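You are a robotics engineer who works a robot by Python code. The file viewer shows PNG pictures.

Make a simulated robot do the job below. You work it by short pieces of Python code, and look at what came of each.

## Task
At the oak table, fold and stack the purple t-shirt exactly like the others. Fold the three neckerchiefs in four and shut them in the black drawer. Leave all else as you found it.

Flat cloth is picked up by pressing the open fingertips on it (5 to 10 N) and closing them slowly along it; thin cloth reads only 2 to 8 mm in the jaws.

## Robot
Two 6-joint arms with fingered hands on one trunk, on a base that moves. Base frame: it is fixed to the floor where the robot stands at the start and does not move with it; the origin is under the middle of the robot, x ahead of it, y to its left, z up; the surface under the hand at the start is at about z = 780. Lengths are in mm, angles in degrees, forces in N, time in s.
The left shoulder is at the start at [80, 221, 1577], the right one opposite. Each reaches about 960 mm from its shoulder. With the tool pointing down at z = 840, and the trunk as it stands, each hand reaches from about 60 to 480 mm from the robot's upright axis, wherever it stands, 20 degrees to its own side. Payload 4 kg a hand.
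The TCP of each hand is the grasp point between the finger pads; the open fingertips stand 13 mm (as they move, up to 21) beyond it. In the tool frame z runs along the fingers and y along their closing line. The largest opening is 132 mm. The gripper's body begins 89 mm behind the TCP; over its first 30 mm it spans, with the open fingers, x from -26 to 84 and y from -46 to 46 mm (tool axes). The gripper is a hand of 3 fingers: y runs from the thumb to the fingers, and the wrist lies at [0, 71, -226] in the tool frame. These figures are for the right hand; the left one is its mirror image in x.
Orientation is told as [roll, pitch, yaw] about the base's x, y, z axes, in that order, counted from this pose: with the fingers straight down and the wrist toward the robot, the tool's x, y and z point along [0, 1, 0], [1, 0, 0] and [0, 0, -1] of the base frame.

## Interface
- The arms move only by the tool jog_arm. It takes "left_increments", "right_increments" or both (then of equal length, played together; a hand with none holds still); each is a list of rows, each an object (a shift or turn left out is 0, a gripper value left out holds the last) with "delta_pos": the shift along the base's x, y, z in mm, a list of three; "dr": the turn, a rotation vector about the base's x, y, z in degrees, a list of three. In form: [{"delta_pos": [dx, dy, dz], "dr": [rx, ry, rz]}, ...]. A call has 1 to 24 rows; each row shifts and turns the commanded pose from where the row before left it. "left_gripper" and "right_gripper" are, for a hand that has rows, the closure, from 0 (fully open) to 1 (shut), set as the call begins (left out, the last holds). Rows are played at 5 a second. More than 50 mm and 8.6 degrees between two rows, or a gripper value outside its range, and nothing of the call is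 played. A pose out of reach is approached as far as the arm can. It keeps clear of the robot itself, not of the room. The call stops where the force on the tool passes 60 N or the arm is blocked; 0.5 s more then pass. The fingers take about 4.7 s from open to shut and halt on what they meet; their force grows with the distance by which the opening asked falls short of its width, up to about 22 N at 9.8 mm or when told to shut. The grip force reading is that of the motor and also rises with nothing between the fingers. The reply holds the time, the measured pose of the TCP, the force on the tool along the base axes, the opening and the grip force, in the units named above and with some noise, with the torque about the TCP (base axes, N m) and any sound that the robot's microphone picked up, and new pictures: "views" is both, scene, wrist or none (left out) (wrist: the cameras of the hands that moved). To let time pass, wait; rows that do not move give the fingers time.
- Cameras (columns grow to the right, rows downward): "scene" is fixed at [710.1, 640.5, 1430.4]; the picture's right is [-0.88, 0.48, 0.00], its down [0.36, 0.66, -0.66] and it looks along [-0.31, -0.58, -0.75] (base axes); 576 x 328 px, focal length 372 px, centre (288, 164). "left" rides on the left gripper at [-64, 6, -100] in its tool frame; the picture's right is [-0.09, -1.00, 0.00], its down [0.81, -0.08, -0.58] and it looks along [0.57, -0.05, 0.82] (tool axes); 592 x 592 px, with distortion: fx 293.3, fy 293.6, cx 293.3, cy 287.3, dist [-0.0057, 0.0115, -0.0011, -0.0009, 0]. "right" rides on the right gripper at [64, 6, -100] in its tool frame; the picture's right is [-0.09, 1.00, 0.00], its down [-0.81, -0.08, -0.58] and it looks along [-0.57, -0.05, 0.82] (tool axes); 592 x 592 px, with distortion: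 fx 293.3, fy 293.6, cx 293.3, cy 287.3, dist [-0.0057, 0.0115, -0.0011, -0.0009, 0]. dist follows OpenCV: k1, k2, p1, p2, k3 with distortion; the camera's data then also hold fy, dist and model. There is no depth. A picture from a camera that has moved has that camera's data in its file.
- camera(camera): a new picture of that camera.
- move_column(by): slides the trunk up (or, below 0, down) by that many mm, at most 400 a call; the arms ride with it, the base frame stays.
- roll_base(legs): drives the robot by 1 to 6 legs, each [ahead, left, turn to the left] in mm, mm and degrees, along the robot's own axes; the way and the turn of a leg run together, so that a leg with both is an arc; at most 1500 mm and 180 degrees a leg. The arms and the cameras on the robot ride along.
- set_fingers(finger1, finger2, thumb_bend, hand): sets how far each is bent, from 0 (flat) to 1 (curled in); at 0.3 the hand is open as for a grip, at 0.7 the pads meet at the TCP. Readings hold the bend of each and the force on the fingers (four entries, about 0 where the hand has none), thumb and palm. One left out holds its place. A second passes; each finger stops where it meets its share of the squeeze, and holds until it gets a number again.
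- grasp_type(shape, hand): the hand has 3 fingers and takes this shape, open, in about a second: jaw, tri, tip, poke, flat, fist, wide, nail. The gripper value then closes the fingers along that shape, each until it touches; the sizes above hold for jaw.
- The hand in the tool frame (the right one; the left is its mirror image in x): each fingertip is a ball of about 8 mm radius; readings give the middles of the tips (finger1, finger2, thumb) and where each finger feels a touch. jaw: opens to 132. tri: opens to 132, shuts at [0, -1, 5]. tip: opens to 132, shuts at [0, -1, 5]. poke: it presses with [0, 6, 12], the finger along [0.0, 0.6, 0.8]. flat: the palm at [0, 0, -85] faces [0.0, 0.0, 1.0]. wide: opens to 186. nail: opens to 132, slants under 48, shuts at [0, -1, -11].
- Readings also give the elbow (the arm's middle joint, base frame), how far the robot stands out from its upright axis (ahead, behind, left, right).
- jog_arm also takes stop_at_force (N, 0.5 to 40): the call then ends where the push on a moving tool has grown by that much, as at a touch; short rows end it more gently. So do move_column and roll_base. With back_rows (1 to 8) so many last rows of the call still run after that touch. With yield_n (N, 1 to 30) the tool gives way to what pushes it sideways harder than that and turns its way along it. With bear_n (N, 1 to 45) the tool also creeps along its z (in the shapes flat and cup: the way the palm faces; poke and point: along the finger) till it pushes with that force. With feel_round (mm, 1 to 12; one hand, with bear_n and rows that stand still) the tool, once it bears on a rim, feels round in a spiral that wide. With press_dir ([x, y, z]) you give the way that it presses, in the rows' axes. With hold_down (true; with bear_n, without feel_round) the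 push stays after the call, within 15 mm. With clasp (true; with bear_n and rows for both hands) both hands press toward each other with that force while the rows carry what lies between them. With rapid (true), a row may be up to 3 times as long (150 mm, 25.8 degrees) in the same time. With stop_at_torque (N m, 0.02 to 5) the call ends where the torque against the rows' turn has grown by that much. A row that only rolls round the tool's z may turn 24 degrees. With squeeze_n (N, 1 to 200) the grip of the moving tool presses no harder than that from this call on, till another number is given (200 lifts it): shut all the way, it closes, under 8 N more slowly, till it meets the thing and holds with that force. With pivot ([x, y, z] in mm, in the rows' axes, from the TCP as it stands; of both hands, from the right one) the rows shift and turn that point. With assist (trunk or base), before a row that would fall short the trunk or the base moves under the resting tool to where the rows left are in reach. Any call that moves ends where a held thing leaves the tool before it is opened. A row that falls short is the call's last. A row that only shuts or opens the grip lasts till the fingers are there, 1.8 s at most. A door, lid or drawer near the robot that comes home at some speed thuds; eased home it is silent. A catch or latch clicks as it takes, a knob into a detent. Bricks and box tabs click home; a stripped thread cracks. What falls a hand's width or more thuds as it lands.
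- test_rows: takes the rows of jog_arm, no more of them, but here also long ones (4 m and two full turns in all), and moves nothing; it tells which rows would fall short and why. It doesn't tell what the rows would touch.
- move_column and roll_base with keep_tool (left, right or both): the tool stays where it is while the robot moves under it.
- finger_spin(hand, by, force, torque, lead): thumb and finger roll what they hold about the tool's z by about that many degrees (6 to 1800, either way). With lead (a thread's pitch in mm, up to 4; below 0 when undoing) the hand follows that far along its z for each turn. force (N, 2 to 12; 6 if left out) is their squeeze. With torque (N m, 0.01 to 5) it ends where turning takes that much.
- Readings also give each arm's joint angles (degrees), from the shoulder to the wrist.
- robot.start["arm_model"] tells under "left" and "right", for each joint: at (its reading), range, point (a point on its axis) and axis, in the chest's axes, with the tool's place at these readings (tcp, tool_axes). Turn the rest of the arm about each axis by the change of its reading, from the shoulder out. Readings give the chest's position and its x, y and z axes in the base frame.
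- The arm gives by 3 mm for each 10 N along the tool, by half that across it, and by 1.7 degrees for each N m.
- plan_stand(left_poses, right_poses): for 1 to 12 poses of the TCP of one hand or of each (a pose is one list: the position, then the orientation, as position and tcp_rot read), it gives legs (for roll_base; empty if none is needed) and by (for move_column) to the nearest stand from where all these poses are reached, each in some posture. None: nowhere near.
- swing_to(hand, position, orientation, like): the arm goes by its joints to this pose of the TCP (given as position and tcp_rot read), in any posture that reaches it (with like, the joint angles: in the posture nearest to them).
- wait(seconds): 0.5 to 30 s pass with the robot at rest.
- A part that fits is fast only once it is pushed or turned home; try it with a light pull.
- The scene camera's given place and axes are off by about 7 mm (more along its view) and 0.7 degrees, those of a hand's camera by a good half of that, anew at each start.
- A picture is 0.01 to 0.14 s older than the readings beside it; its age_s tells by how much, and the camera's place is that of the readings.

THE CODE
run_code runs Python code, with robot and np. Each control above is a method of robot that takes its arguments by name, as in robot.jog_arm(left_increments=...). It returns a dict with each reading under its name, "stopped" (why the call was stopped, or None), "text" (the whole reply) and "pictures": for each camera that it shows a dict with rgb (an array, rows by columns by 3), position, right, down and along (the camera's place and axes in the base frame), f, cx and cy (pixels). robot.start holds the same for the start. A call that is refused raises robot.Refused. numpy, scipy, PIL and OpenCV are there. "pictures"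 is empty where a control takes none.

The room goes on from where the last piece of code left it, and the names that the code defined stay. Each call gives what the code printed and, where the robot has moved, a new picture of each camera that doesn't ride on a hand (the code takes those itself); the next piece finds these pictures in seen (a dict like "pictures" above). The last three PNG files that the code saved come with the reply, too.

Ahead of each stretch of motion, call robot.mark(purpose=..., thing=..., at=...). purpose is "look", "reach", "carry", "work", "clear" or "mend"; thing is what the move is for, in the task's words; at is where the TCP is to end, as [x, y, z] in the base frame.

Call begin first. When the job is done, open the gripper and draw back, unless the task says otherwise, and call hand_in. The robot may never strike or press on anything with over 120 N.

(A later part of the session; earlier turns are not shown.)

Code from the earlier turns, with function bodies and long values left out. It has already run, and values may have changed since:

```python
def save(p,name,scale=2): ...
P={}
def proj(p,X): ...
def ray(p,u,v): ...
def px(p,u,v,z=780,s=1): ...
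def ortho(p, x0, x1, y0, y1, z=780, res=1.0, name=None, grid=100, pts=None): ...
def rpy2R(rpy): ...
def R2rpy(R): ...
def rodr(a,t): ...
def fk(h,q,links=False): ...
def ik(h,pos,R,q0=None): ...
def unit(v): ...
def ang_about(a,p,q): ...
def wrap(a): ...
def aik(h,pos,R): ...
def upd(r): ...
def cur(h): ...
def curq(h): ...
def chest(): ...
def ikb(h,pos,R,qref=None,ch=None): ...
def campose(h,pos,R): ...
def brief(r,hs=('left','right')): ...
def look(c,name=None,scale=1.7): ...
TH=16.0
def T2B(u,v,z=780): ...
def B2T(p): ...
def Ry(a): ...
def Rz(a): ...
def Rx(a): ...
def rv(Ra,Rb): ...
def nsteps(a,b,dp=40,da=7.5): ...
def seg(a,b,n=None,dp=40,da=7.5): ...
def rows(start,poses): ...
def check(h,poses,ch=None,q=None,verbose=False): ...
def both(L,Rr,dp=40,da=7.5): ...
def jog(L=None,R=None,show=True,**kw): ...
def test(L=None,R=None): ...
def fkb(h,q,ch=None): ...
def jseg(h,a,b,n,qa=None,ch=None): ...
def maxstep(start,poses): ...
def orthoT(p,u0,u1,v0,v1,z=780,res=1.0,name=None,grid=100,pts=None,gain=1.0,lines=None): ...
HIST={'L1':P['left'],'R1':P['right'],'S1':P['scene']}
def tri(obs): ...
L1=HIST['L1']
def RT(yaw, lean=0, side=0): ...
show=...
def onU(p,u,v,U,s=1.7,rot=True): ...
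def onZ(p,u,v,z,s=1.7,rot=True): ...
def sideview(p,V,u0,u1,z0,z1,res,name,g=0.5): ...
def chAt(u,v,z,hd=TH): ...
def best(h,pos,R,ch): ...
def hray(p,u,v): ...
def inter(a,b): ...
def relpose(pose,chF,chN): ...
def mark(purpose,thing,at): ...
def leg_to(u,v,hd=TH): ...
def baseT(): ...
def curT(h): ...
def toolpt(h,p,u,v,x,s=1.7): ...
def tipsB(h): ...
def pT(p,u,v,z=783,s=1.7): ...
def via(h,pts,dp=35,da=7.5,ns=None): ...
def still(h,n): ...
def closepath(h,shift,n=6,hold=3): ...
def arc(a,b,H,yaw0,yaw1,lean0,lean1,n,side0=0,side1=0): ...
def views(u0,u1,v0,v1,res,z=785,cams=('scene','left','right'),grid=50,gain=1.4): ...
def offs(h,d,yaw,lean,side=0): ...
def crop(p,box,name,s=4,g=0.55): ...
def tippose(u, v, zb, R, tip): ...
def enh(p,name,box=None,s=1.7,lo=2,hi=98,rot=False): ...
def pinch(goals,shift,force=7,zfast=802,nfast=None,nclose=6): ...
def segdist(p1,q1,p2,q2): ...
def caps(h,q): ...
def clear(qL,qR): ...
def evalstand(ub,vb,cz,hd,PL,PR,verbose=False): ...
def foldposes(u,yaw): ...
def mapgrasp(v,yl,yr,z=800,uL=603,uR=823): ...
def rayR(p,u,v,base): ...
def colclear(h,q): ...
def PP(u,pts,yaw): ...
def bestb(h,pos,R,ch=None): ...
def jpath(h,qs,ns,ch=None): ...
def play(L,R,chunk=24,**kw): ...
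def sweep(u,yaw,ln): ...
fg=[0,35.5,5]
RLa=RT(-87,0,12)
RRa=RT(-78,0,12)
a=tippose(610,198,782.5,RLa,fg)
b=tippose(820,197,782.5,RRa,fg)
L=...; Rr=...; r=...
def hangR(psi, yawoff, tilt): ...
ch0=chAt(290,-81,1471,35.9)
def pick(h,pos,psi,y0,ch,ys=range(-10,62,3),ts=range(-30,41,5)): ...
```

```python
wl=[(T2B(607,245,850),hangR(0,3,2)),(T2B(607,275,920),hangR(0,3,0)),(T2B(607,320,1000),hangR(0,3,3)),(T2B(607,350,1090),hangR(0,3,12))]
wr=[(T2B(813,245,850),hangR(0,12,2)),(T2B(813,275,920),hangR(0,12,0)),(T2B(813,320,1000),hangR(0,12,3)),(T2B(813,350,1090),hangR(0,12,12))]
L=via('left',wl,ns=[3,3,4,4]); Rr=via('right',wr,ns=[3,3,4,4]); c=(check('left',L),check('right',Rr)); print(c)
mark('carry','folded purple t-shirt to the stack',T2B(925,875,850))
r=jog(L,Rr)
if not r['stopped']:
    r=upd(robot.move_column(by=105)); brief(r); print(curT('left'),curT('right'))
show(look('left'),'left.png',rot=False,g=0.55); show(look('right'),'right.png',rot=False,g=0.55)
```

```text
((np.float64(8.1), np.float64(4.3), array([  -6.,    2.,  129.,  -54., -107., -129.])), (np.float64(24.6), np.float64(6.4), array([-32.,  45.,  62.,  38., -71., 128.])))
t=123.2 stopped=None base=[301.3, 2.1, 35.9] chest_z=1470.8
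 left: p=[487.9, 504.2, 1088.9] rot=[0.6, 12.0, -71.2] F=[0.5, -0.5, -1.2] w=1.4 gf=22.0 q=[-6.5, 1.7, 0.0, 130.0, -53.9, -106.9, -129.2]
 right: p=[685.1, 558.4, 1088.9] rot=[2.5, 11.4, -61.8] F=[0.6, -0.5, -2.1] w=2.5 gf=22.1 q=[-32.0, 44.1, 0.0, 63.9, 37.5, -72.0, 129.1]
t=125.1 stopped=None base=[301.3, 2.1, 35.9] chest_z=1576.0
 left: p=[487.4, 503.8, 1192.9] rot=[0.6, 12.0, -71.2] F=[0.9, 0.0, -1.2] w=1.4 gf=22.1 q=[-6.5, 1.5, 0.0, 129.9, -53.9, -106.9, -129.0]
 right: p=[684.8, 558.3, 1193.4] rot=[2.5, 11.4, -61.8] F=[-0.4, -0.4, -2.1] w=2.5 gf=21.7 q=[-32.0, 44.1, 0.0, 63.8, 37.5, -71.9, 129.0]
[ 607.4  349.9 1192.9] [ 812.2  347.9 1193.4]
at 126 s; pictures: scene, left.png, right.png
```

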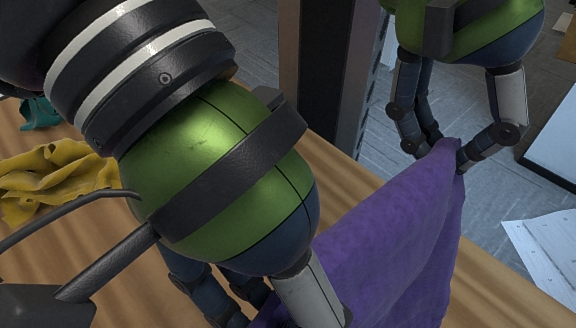

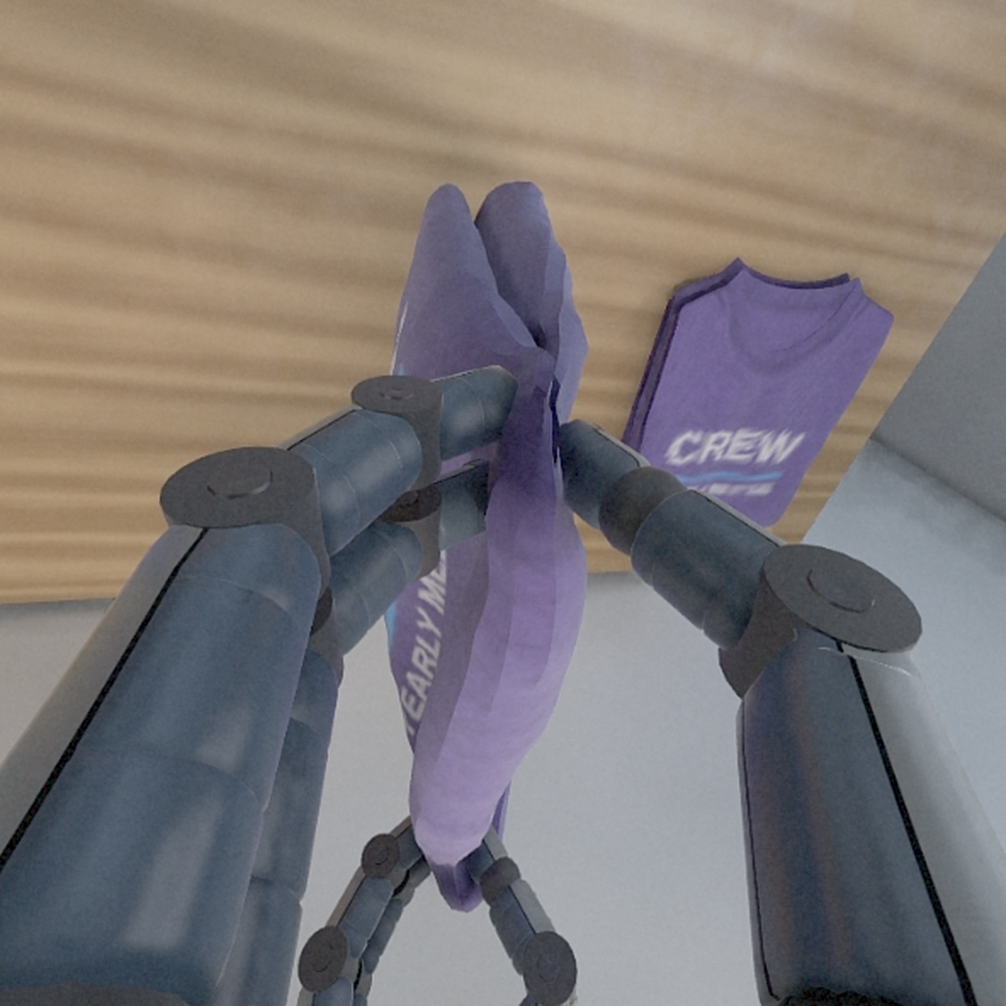

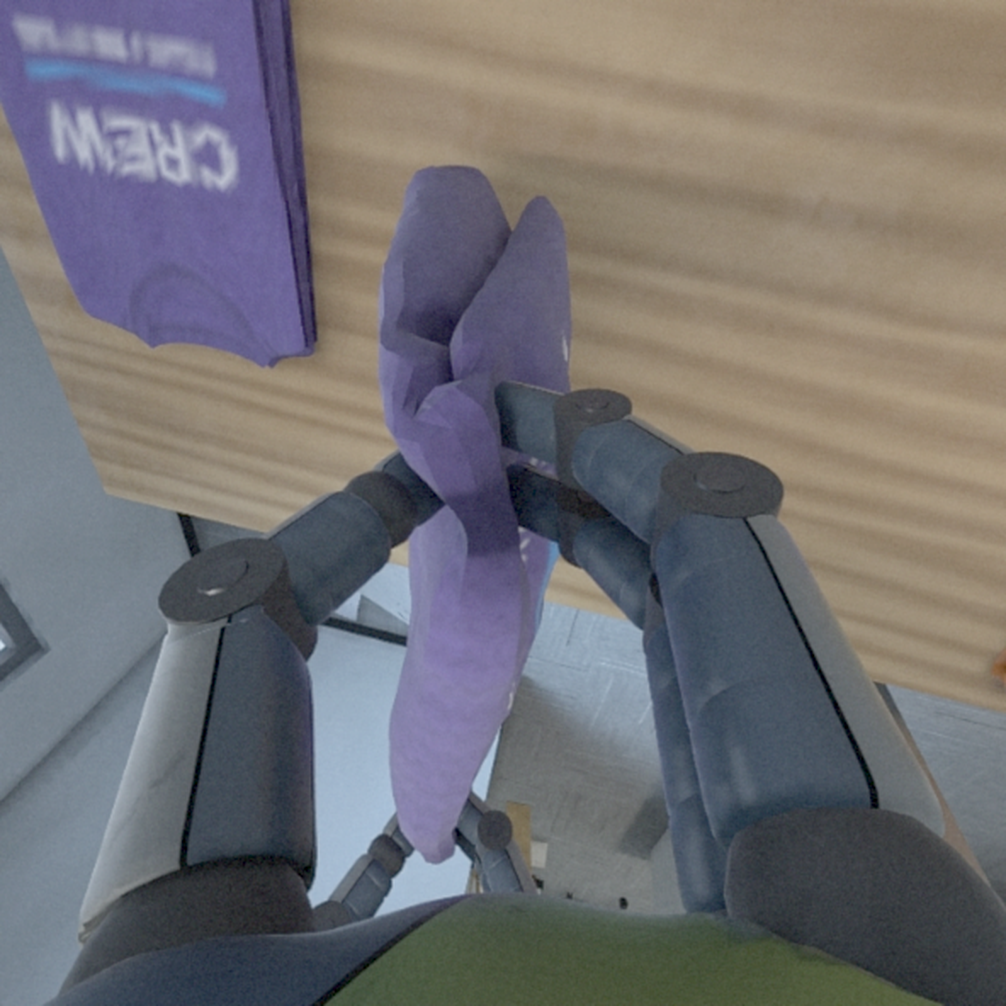

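```python
HIST['L4']=P['left'];HIST['R5']=P['right']; l,rr=P['left'],P['right']
for n,obs in dict(tipR=[(l,740,269,1.7),(rr,268,367,1.7),(L1,797,232,1.7)],tipL=[(l,861,279,1.7),(rr,150,347,1.7),(L1,945,290,1.7)],shL=[(l,893,316,1.7),(rr,84,310,1.7),(L1,974,354,1.7)],shR=[(l,681,307,1.7),(rr,308,349,1.7),(L1,702,257,1.7)]).items():
    X,e=tri(obs); print(n,np.round(B2T(X)),e)
orthoT(l,560,1020,560,1000,z=818,res=0.6,name='a.png',gain=1.7,grid=50); orthoT(rr,560,1020,560,1000,z=818,res=0.6,name='b.png',gain=1.7,grid=50)
chF=chAt(200,695,1576); chN=chest()
gL=relpose((T2B(600,873,1200),hangR(-90,10,0)),chF,chN); gR=relpose((T2B(600,668,1200),hangR(-90,46,0)),chF,chN)
a0=cur('left')[0]; psi1=np.degrees(np.arctan2(*(B2T(gR[0]-gL[0])[[1,0]]))); print(B2T(gL[0]),B2T(gR[0]),psi1)
L=[];Rr=[];n=20
for i in range(1,n+1):
    t=i/n; s=(1-np.cos(np.pi*t))/2; ps=psi1*s; a=a0+(gL[0]-a0)*s
    L.append((a,hangR(ps,3+7*s,12*(1-s)))); Rr.append((a+Rz(TH+ps)@np.array([205,0,0]),hangR(ps,12+34*s,12*(1-s))))
print(check('left',L),check('right',Rr),maxstep(cur('right'),Rr)); test(L,Rr)
```

```text
tipR [620. 703. 783.] [np.float64(4.6), np.float64(6.7), np.float64(2.8)]
tipL [615. 855. 787.] [np.float64(6.9), np.float64(5.4), np.float64(2.3)]
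shL [650. 923. 794.] [np.float64(5.3), np.float64(4.7), np.float64(1.3)]
shR [660. 635. 801.] [np.float64(4.8), np.float64(5.8), np.float64(1.4)]
[ 601.71852555  221.79812611 1200.15931168] [ 671.97709643   29.20833621 1200.20031168] -69.95755380553291
(np.float64(3.2), np.float64(3.2), array([ -13.,   -6.,  144.,  -15.,  -99., -165.])) (np.float64(4.5), np.float64(5.9), array([-28.,   1., 136.,  12., -98., 168.])) (np.float64(28.7), np.float64(3.0))
every row is in reach
left fingertips at the last pose, as now bent (base frame): [[505.0, 384.0, 1195.0], [523.0, 367.0, 1196.0], [529.0, 390.0, 1196.0]]
right fingertips at the last pose, as now bent (base frame): [[649.0, 208.0, 1196.0], [625.0, 211.0, 1196.0], [640.0, 230.0, 1197.0]]
at 126 s; pictures: scene, a.png, b.png
```

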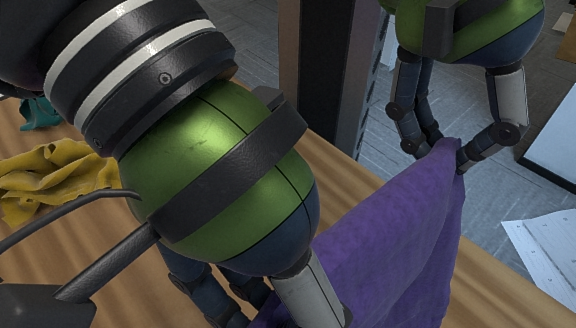

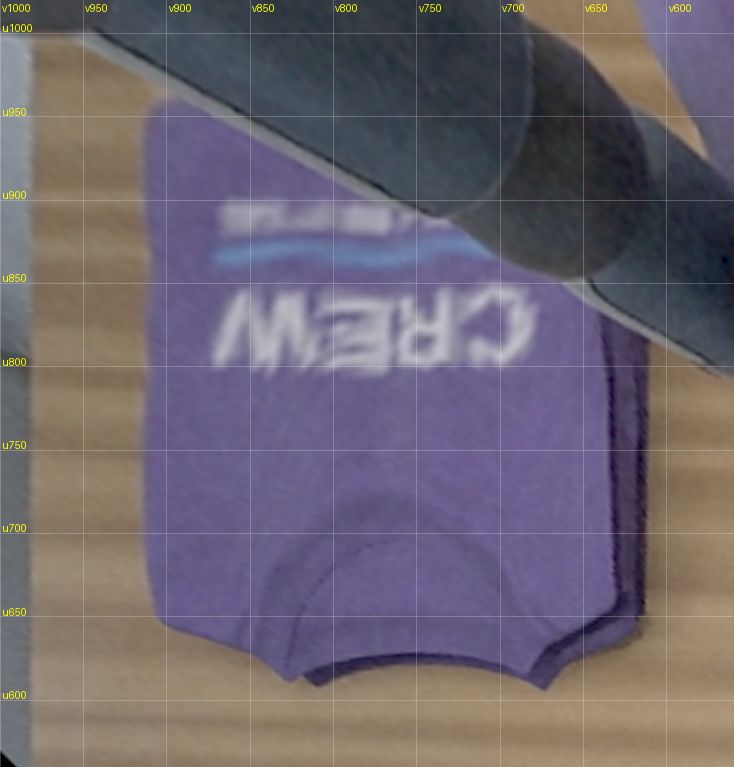

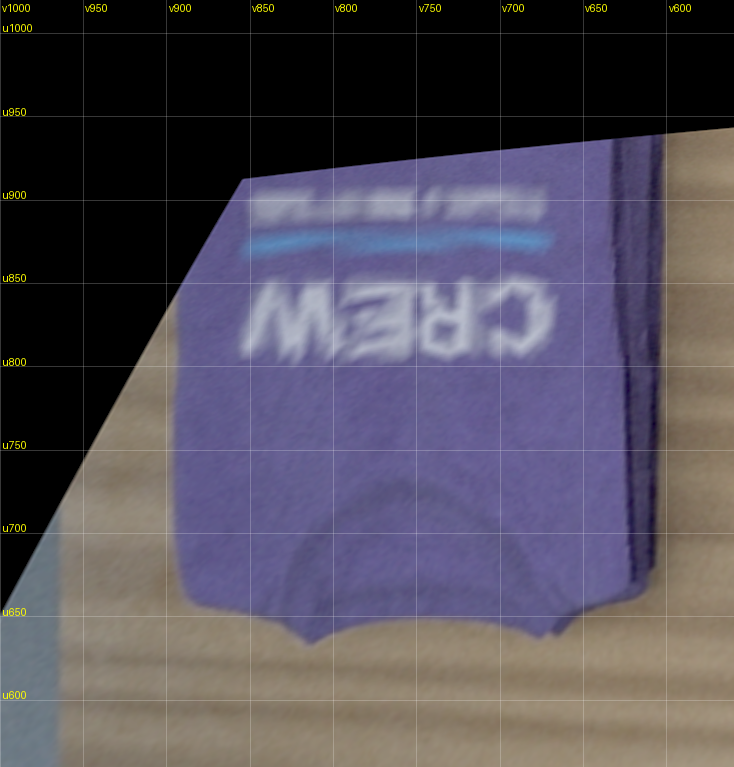

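```python
r=jog(L,Rr)
if not r['stopped']:
    r=upd(robot.roll_base(legs=[leg_to(200,682,TH)])); brief(r); print(baseT(),curT('left'),curT('right'))
show(look('left'),'left.png',rot=False,g=0.55); show(look('right'),'right.png',rot=False,g=0.55)
```

```text
t=131.0 stopped=None base=[301.3, 2.1, 35.9] chest_z=1575.7
 left: p=[517.1, 378.9, 1201.0] rot=[0.3, 0.0, -133.7] F=[0.9, -0.3, -0.6] w=1.1 gf=21.9 q=[-12.8, -6.6, 0.0, 144.5, -14.6, -99.8, -164.3]
 right: p=[637.9, 213.7, 1201.1] rot=[0.2, 0.0, -97.9] F=[-0.8, 0.5, -1.3] w=2.5 gf=22.4 q=[-28.1, 0.7, 0.0, 136.7, 11.4, -98.5, 167.6]
t=135.8 stopped=None base=[6.2, 714.8, 15.5] chest_z=1575.6
 left: p=[340.9, 987.6, 1201.7] rot=[0.2, 0.0, -154.2] F=[-0.3, -0.5, -1.0] w=1.1 gf=22.5 q=[-12.8, -6.4, 0.0, 144.5, -14.6, -99.9, -164.3]
 right: p=[396.1, 790.6, 1201.1] rot=[0.2, 0.1, -118.3] F=[-0.4, 0.8, -1.0] w=2.5 gf=22.0 q=[-28.1, 0.7, 0.0, 136.7, 11.4, -98.5, 167.6]
(array([203., 685.]), 15.5) [ 599.9  855.4 1201.7] [ 598.7  650.8 1201.1]
at 137 s; pictures: scene, left.png, right.png
```

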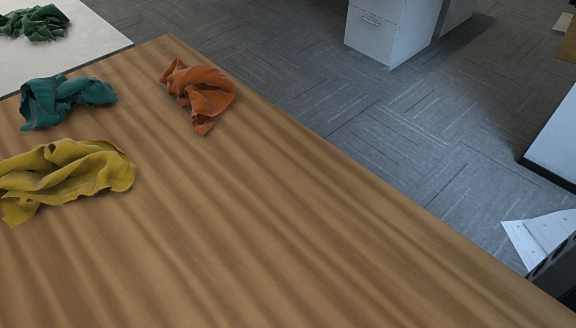

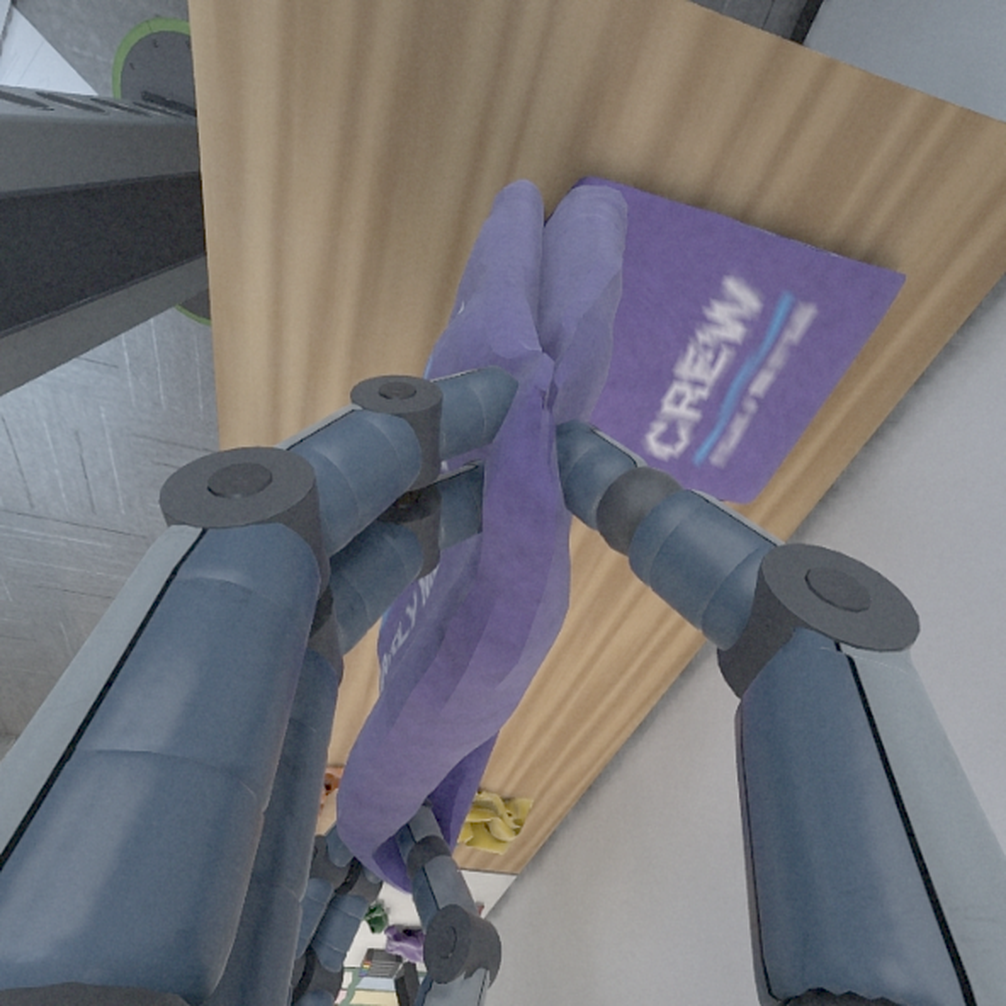

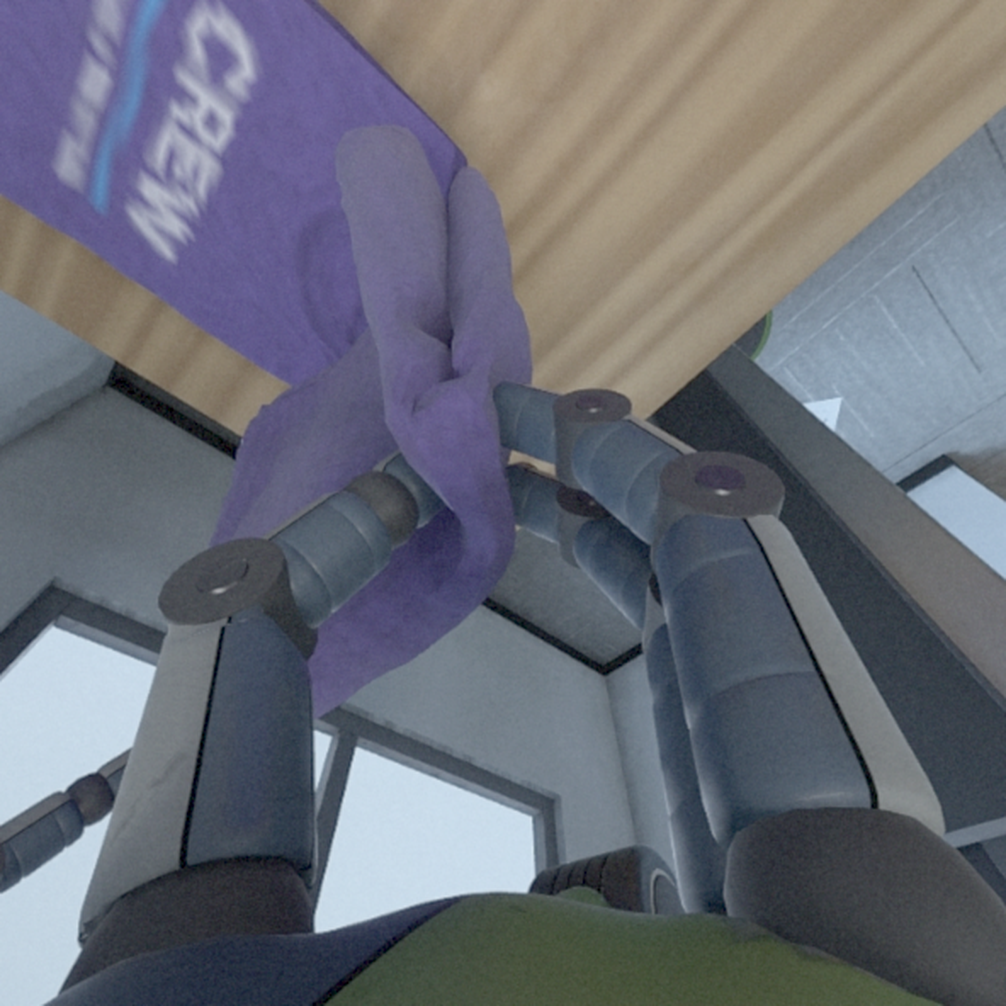

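```python
def hp(u,z,yl,yr,t=0,vc=768,w=205): return (T2B(u,vc+w/2,z),hangR(-90,yl,t)),(T2B(u,vc-w/2,z),hangR(-90,yr,t))
W=[hp(612,1178,10,47),hp(626,1150,10,46),hp(658,1134,10,44),hp(716,1088,9,40),hp(786,1020,8,35)]
ns=[3,3,3,5,6]
L=via('left',[w[0] for w in W],ns=ns); Rr=via('right',[w[1] for w in W],ns=ns); c=(check('left',L),check('right',Rr)); print(c); test(L,Rr)
if min(c[0][0],c[1][0])>1.5:
    r=jog(L,Rr); print(curT('left'),curT('right'))
    show(look('left'),'left.png',rot=False,g=0.55); show(look('right'),'right.png',rot=False,g=0.55)
    orthoT(P['left'],520,1020,560,1000,z=828,res=0.6,name='a.png',gain=1.7,grid=50)
```

```text
((np.float64(4.3), np.float64(3.9), array([  -5.,    9.,   93.,   -9.,  -63., -165.])), (np.float64(5.0), np.float64(4.0), array([-21.,  15.,  84.,  11., -61., 163.])))
every row is in reach
left fingertips at the last pose, as now bent (base frame): [[506.0, 1063.0, 1014.0], [516.0, 1042.0, 1015.0], [529.0, 1061.0, 1016.0]]
right fingertips at the last pose, as now bent (base frame): [[579.0, 847.0, 1015.0], [560.0, 862.0, 1015.0], [582.0, 870.0, 1016.0]]
t=141.2 stopped=None base=[6.2, 714.9, 15.5] chest_z=1575.7
 left: p=[515.2, 1055.0, 1019.9] rot=[0.0, 0.0, -155.7] F=[0.4, 0.0, 0.8] w=1.1 gf=21.5 q=[-5.1, 8.1, 0.0, 94.5, -9.9, -63.6, -164.9]
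 right: p=[572.2, 857.7, 1019.9] rot=[-0.1, 0.0, -128.9] F=[0.3, 0.6, -1.2] w=2.5 gf=21.8 q=[-20.6, 14.7, 0.0, 85.6, 10.9, -61.6, 163.3]
[ 786.   872.1 1019.9] [ 786.4  666.8 1019.9]
at 143 s; pictures: scene, left.png, right.png, a.png
```

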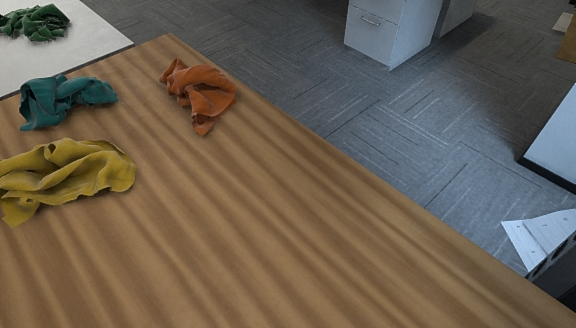

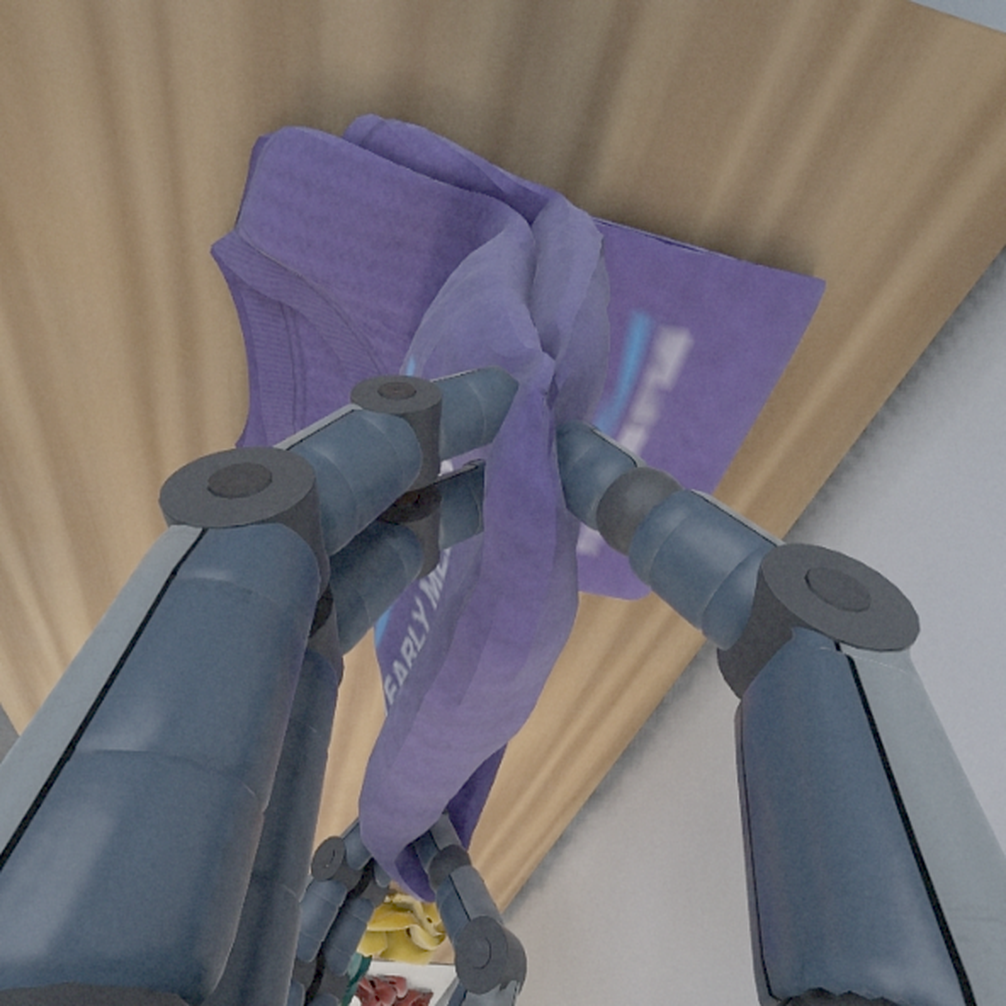

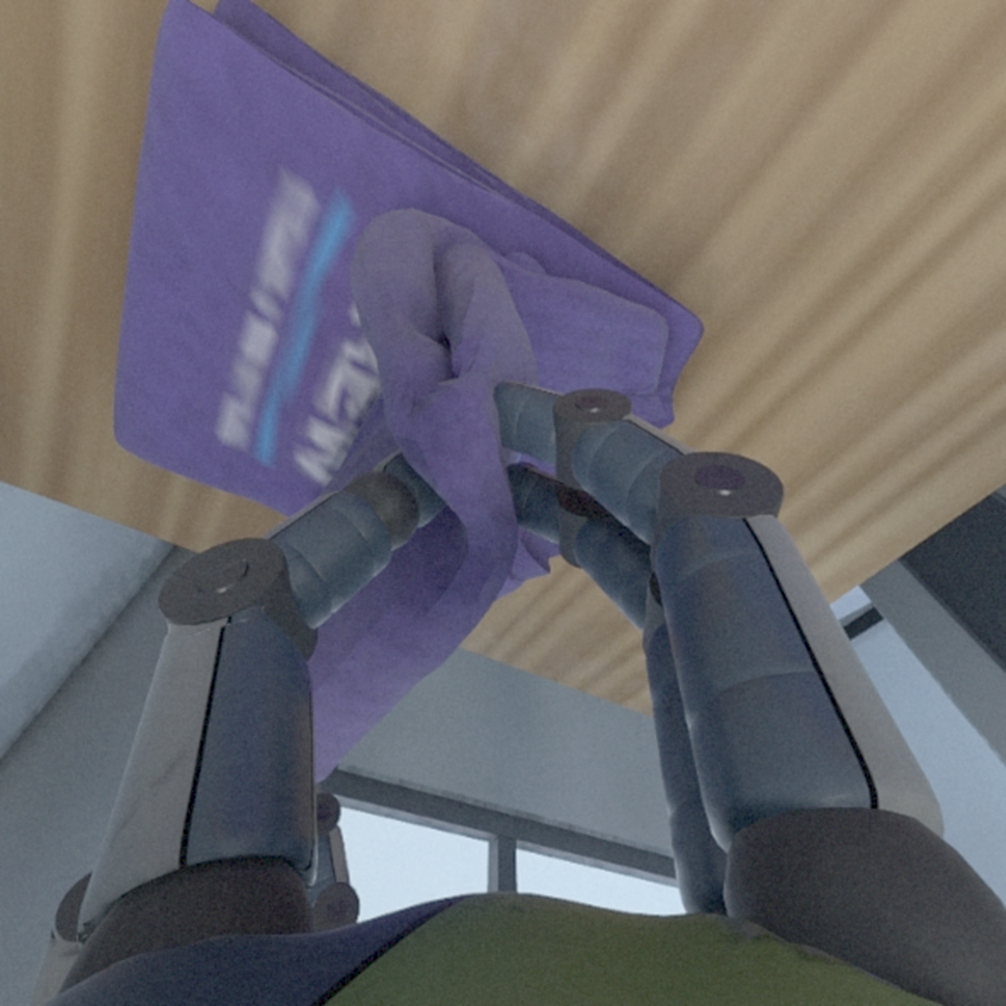

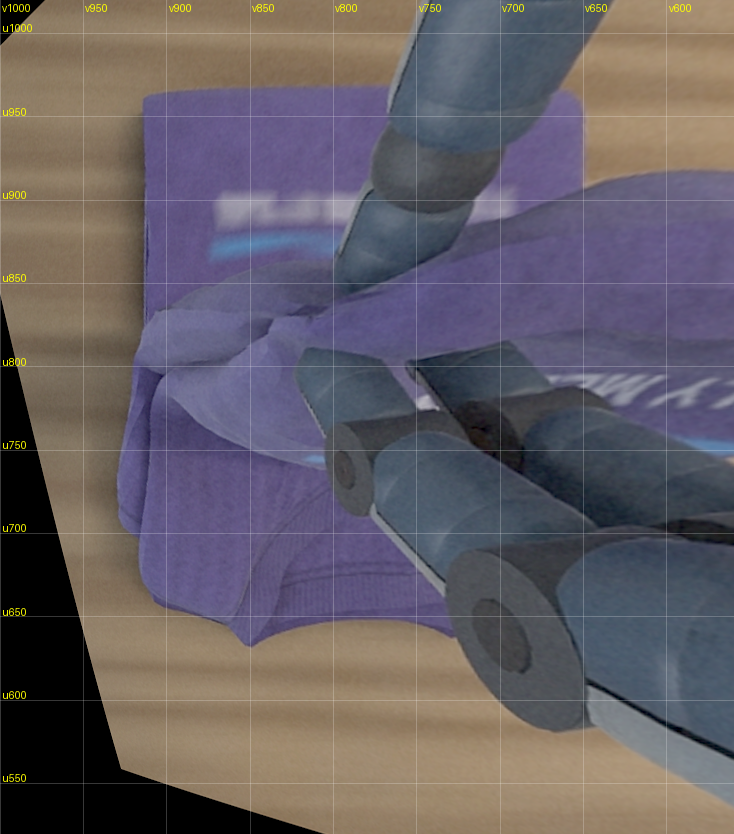

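```python
orthoT(P['right'],520,1020,560,1000,z=826,res=0.6,name='a.png',gain=1.7,grid=50)
l,rr=P['left'],P['right']
print('my tipL',np.round(B2T(tri([(l,211,250,1.7),(rr,551,571,1.7)])[0])),tri([(l,211,250,1.7),(rr,551,571,1.7)])[1])
print('stack farL',np.round(B2T(tri([(l,825,281,1.7),(rr,117,442,1.7)])[0])),'farR',np.round(B2T(tri([(l,645,597,1.7),(rr,172,0,1.7)])[0])))
print('my shR',pT(rr,667,320,832),'stack shR',pT(rr,703,325,812),'stack tipR',pT(rr,673,422,806),'hem R',pT(rr,520,255,828))
```

```text
my tipL [630. 848. 817.] [np.float64(2.2), np.float64(2.2)]
stack farL [975. 912. 800.] farR [971. 642. 812.]
my shR [692.9 636.9 832. ] stack shR [663.  630.1 812. ] stack tipR [630.8 691.8 806. ] hem R [782.7 650.  828. ]
at 143 s; pictures: a.png
```

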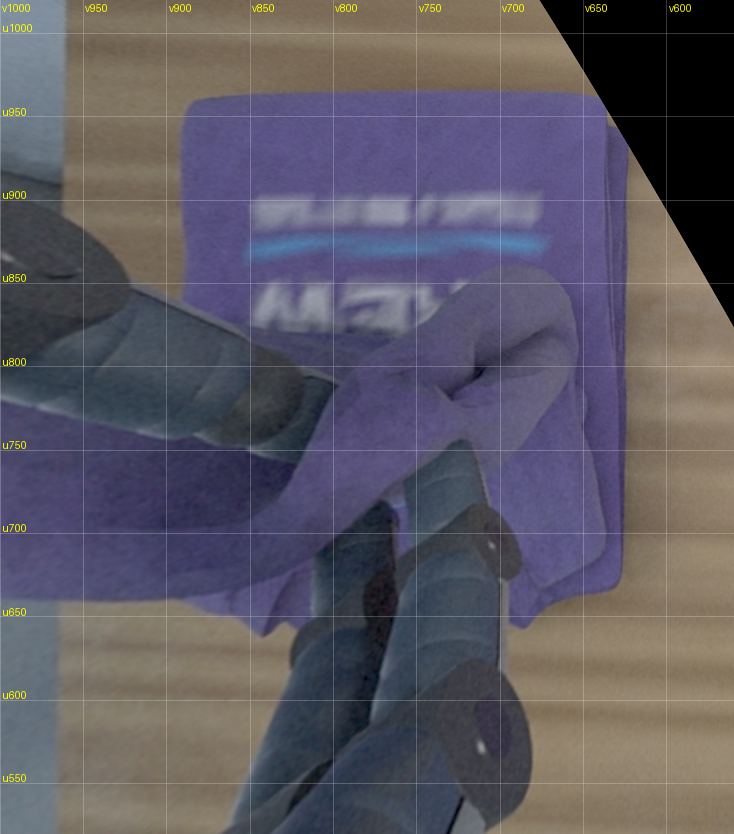

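```python
def hp2(ul,ur,z,yl,yr,t=0,vc=759,w=205): return (T2B(ul,vc+w/2,z),hangR(-90,yl,t)),(T2B(ur,vc-w/2,z),hangR(-90,yr,t))
W=[hp2(716,716,1095,9,40,vc=768),hp2(650,648,1160,10,44,vc=766),hp2(608,600,1185,10,47),hp2(600,590,1172,10,47)]
L=via('left',[w[0] for w in W],ns=[5,5,4,3]); Rr=via('right',[w[1] for w in W],ns=[5,5,4,3]); L+=[L[-1]]*3; Rr+=[Rr[-1]]*3
W2=[hp2(604,594,1150,10,46),hp2(636,626,1134,10,44),hp2(694,686,1088,9,40),hp2(764,758,1020,8,34)]
L2=[];R2=[];a=W[-1]
for w,n in zip(W2,[3,3,5,6]): L2+=seg(a[0],w[0],n); R2+=seg(a[1],w[1],n); a=w
c=(check('left',L+L2),check('right',Rr+R2)); print(c)
if min(c[0][0],c[1][0])>1.0:
    mark('mend','folded purple t-shirt: align with the stack',W2[-1][0][0])
    r=jog(L,Rr,show=False); 
    if not r['stopped']: r=jog(L2,R2)
    print(curT('left'),curT('right'))
    look('left');look('right')
    orthoT(P['left'],520,1020,560,1000,z=826,res=0.6,name='a.png',gain=1.7,grid=50);orthoT(P['right'],520,1020,560,1000,z=826,res=0.6,name='b.png',gain=1.7,grid=50)
```

```text
((np.float64(5.5), np.float64(4.6), array([  -7.,    5.,   97.,  -11.,  -64., -164.])), (np.float64(5.6), np.float64(4.7), array([-21.,  10.,  91.,  10., -63., 165.])))
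t=151.6 stopped=None base=[6.2, 714.9, 15.5] chest_z=1575.7
 left: p=[497.5, 1038.8, 1020.7] rot=[0.0, -0.2, -156.2] F=[0.3, -0.7, 0.4] w=1.1 gf=21.8 q=[-6.8, 5.1, 0.0, 98.3, -10.5, -64.8, -163.8]
 right: p=[547.4, 840.2, 1019.8] rot=[0.0, 0.0, -129.9] F=[0.1, -0.1, -0.2] w=2.5 gf=21.7 q=[-20.8, 10.0, 0.0, 92.0, 9.8, -63.0, 164.9]
[ 764.6  861.4 1020.7] [ 757.8  656.8 1019.8]
at 152 s; pictures: scene, a.png, b.png
```

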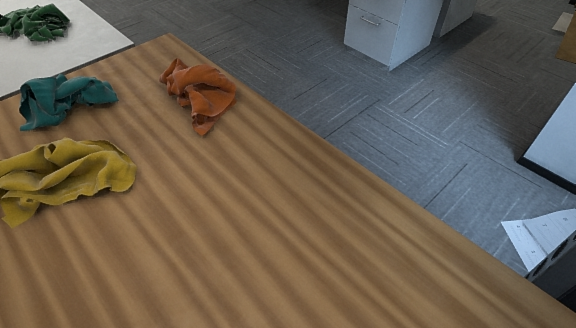

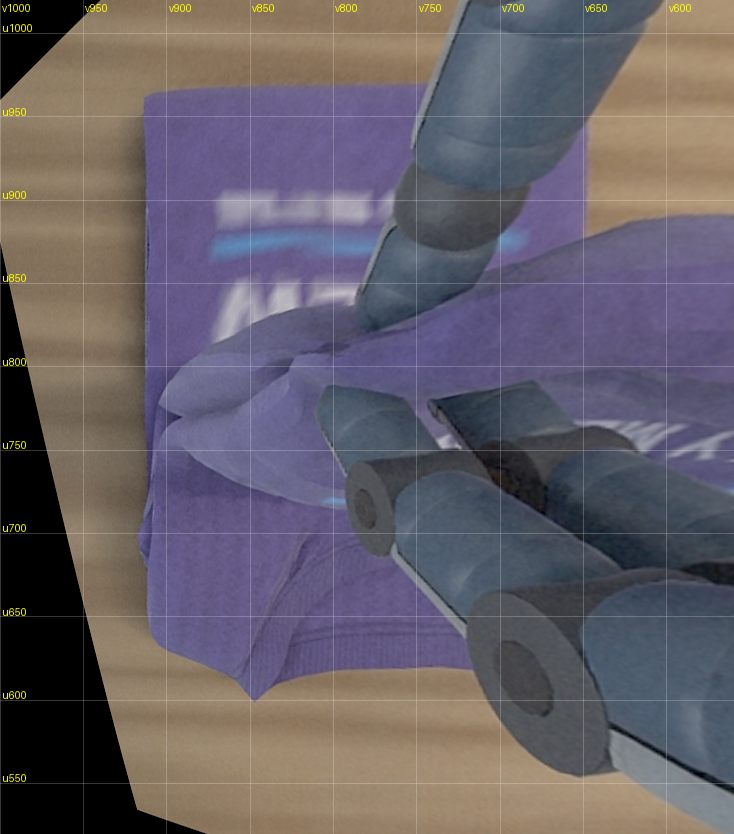

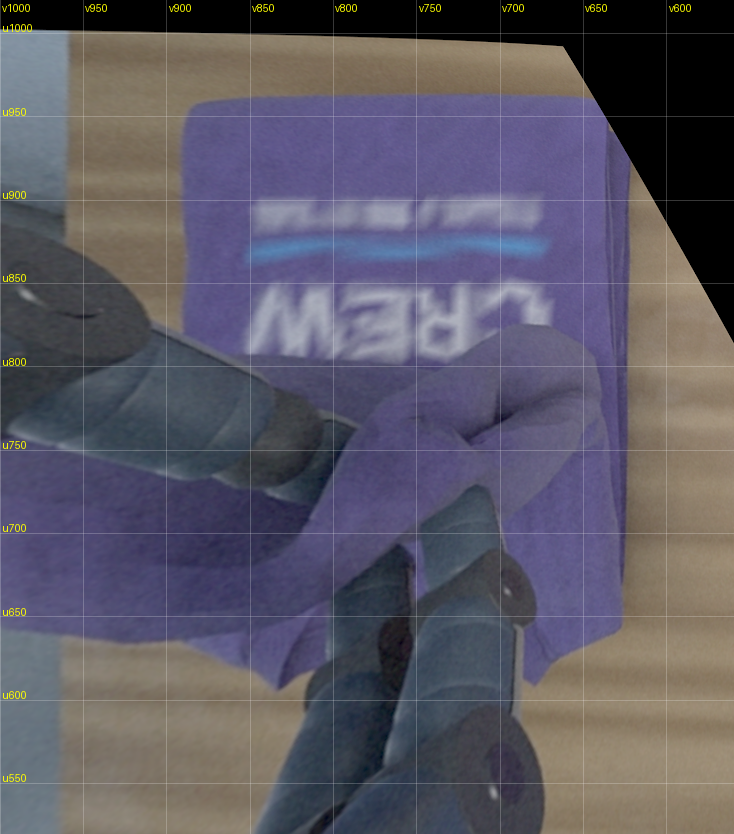

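```python
mark('carry','folded purple t-shirt onto the stack',T2B(915,865,858))
r=upd(robot.move_column(by=-175,keep_tool='both')); brief(r); print(curT('left'),curT('right'))
W=[hp2(825,822,958,8,31,vc=762),hp2(880,879,900,7,28,-4,vc=764),hp2(912,912,862,6,26,-12,vc=765)]
L=via('left',[w[0] for w in W],ns=[5,5,5]); Rr=via('right',[w[1] for w in W],ns=[5,5,5]); c=(check('left',L),check('right',Rr)); print(c); test(L,Rr)
```

```text
t=155.2 stopped=None base=[6.2, 714.9, 15.5] chest_z=1401.2
 left: p=[496.7, 1038.8, 1021.3] rot=[0.1, -0.1, -156.2] F=[0.7, -0.6, -0.6] w=1.1 gf=21.9 q=[-6.7, 14.7, 0.0, 117.3, -9.5, -92.8, -168.9]
 right: p=[547.7, 840.2, 1020.7] rot=[0.0, 0.1, -129.9] F=[-0.9, 0.1, -0.5] w=2.5 gf=22.5 q=[-20.8, 18.8, 0.0, 110.8, 8.7, -90.2, 169.4]
[ 763.8  861.6 1021.3] [ 758.1  656.7 1020.7]
((np.float64(3.2), np.float64(6.6), array([  -4.,   40.,   50.,   -6.,  -62., -169.])), (np.float64(2.9), np.float64(10.5), array([-16.,  49.,  32.,  12., -54., 167.])))
every row is in reach
left fingertips at the last pose, as now bent (base frame): [[628.0, 1094.0, 857.0], [637.0, 1072.0, 857.0], [651.0, 1090.0, 854.0]]
right fingertips at the last pose, as now bent (base frame): [[697.0, 876.0, 856.0], [682.0, 894.0, 858.0], [704.0, 898.0, 855.0]]
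at 155 s; pictures: scene
```

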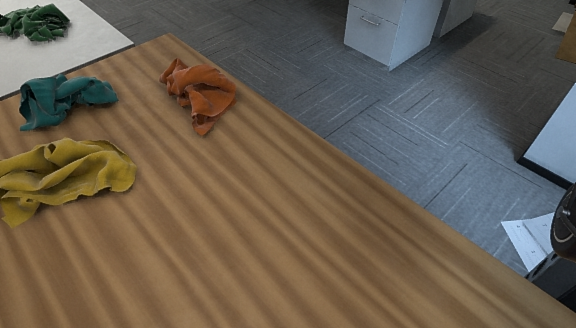

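```python
r=jog(L,Rr); print(curT('left'),curT('right'))
show(look('left'),'left.png',rot=False,g=0.55); look('right')
orthoT(P['left'],520,1060,560,1000,z=832,res=0.6,name='a.png',gain=1.7,grid=50);orthoT(P['right'],520,1060,560,1000,z=832,res=0.6,name='b.png',gain=1.7,grid=50)
```

```text
t=158.8 stopped=None base=[6.2, 714.9, 15.5] chest_z=1401.2
 left: p=[638.2, 1085.4, 861.1] rot=[-1.4, -11.8, -158.1] F=[0.8, 0.0, 1.3] w=1.1 gf=22.2 q=[-3.8, 38.4, 0.0, 52.7, -6.5, -63.2, -169.0]
 right: p=[694.0, 888.1, 861.4] rot=[-5.3, -10.6, -137.4] F=[0.4, 0.0, 0.3] w=2.9 gf=21.8 q=[-15.8, 46.9, 0.0, 36.8, 11.5, -55.7, 167.1]
[912.7 867.4 861.1] [911.9 662.4 861.4]
at 161 s; pictures: scene, left.png, a.png, b.png
```

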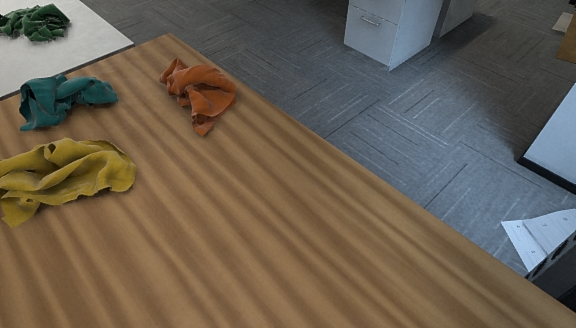

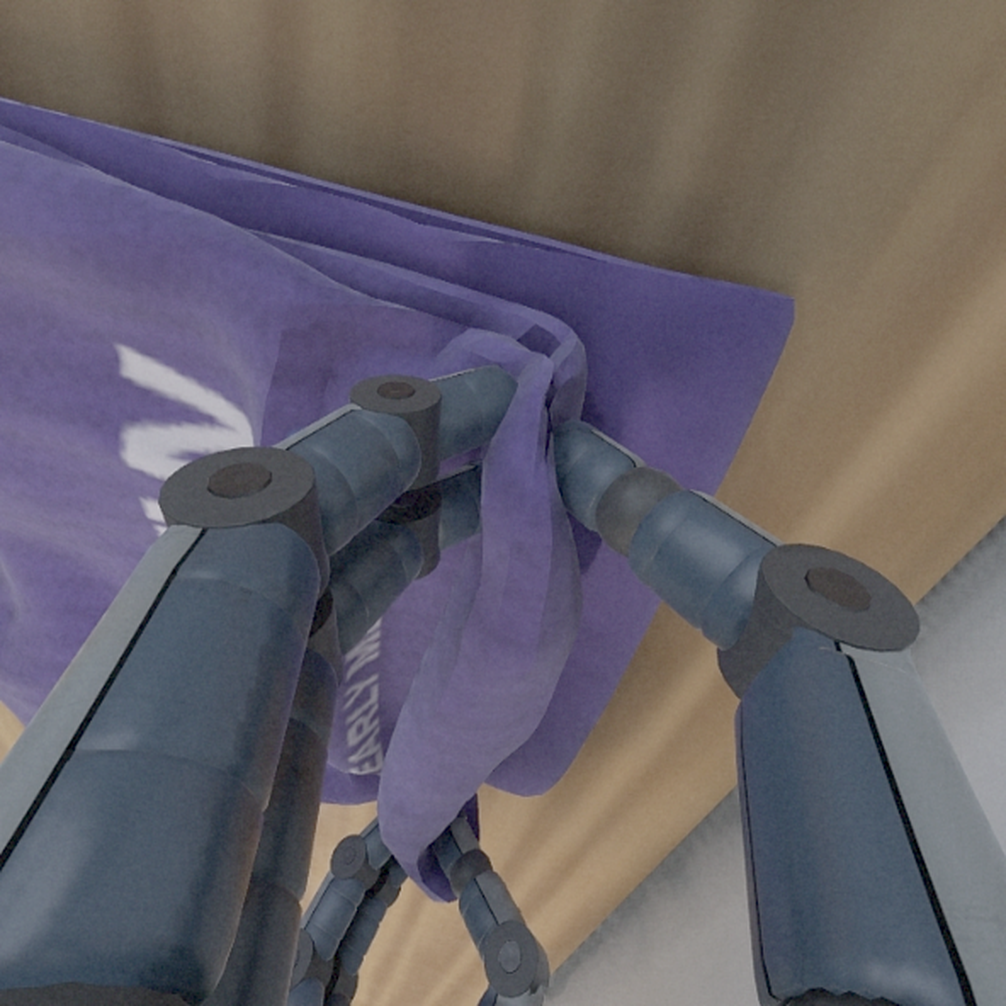

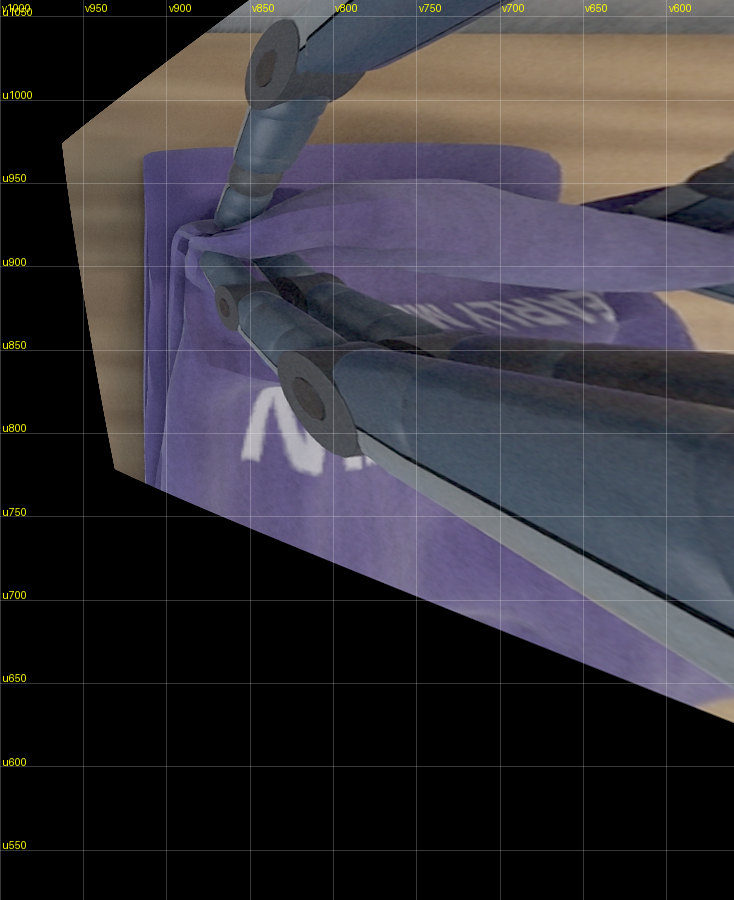

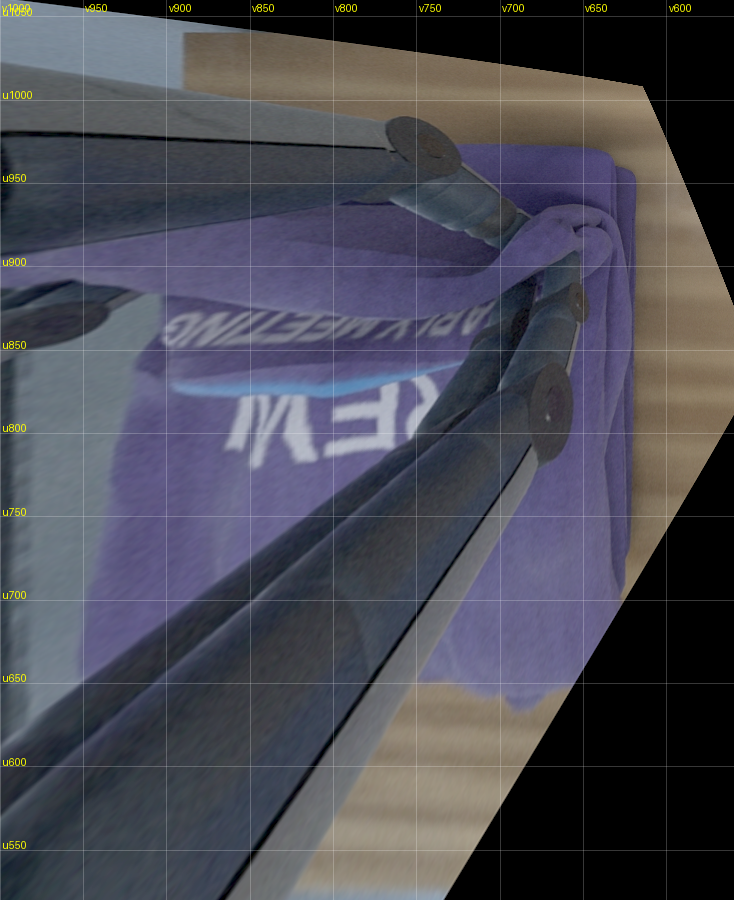

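```python
mark('clear','purple t-shirt on the stack',T2B(780,865,1020))
W=[hp2(918,918,866,7,26,-6,vc=765),hp2(965,965,866,8,26,8,vc=765),hp2(960,960,925,9,28,8,vc=765),hp2(800,790,1030,12,36,0,vc=755,w=240)]
L=via('left',[w[0] for w in W],ns=[5,4,3,6]); Rr=via('right',[w[1] for w in W],ns=[5,4,3,6]); c=(check('left',L),check('right',Rr)); print(c)
if min(c[0][0],c[1][0])>1:
    r=jog(L,Rr,left_gripper=0.62,right_gripper=0.62)
    show(look('left'),'left.png',rot=False,g=0.55); show(look('right'),'right.png',rot=False,g=0.55)
    orthoT(P['left'],520,1060,560,1000,z=840,res=0.6,name='a.png',gain=1.7,grid=50)
```

```text
((np.float64(3.3), np.float64(8.7), array([  -5.,   20.,  110.,  -11.,  -92., -167.])), (np.float64(4.6), np.float64(10.7), array([-17.,  23., 106.,  12., -90., 165.])))
t=165.3 stopped=None base=[6.2, 714.9, 15.5] chest_z=1401.2
 left: p=[527.4, 1060.0, 1029.9] rot=[0.2, 0.1, -151.9] F=[1.3, -0.2, -0.4] w=51.1 gf=0.0 q=[-5.3, 19.8, 0.0, 111.2, -11.2, -92.1, -166.5]
 right: p=[584.0, 827.3, 1029.4] rot=[0.3, 0.2, -128.2] F=[0.6, -0.1, -0.7] w=50.0 gf=0.1 q=[-16.8, 22.4, 0.0, 106.8, 12.2, -90.5, 164.8]
at 165 s; pictures: scene, left.png, right.png, a.png
```

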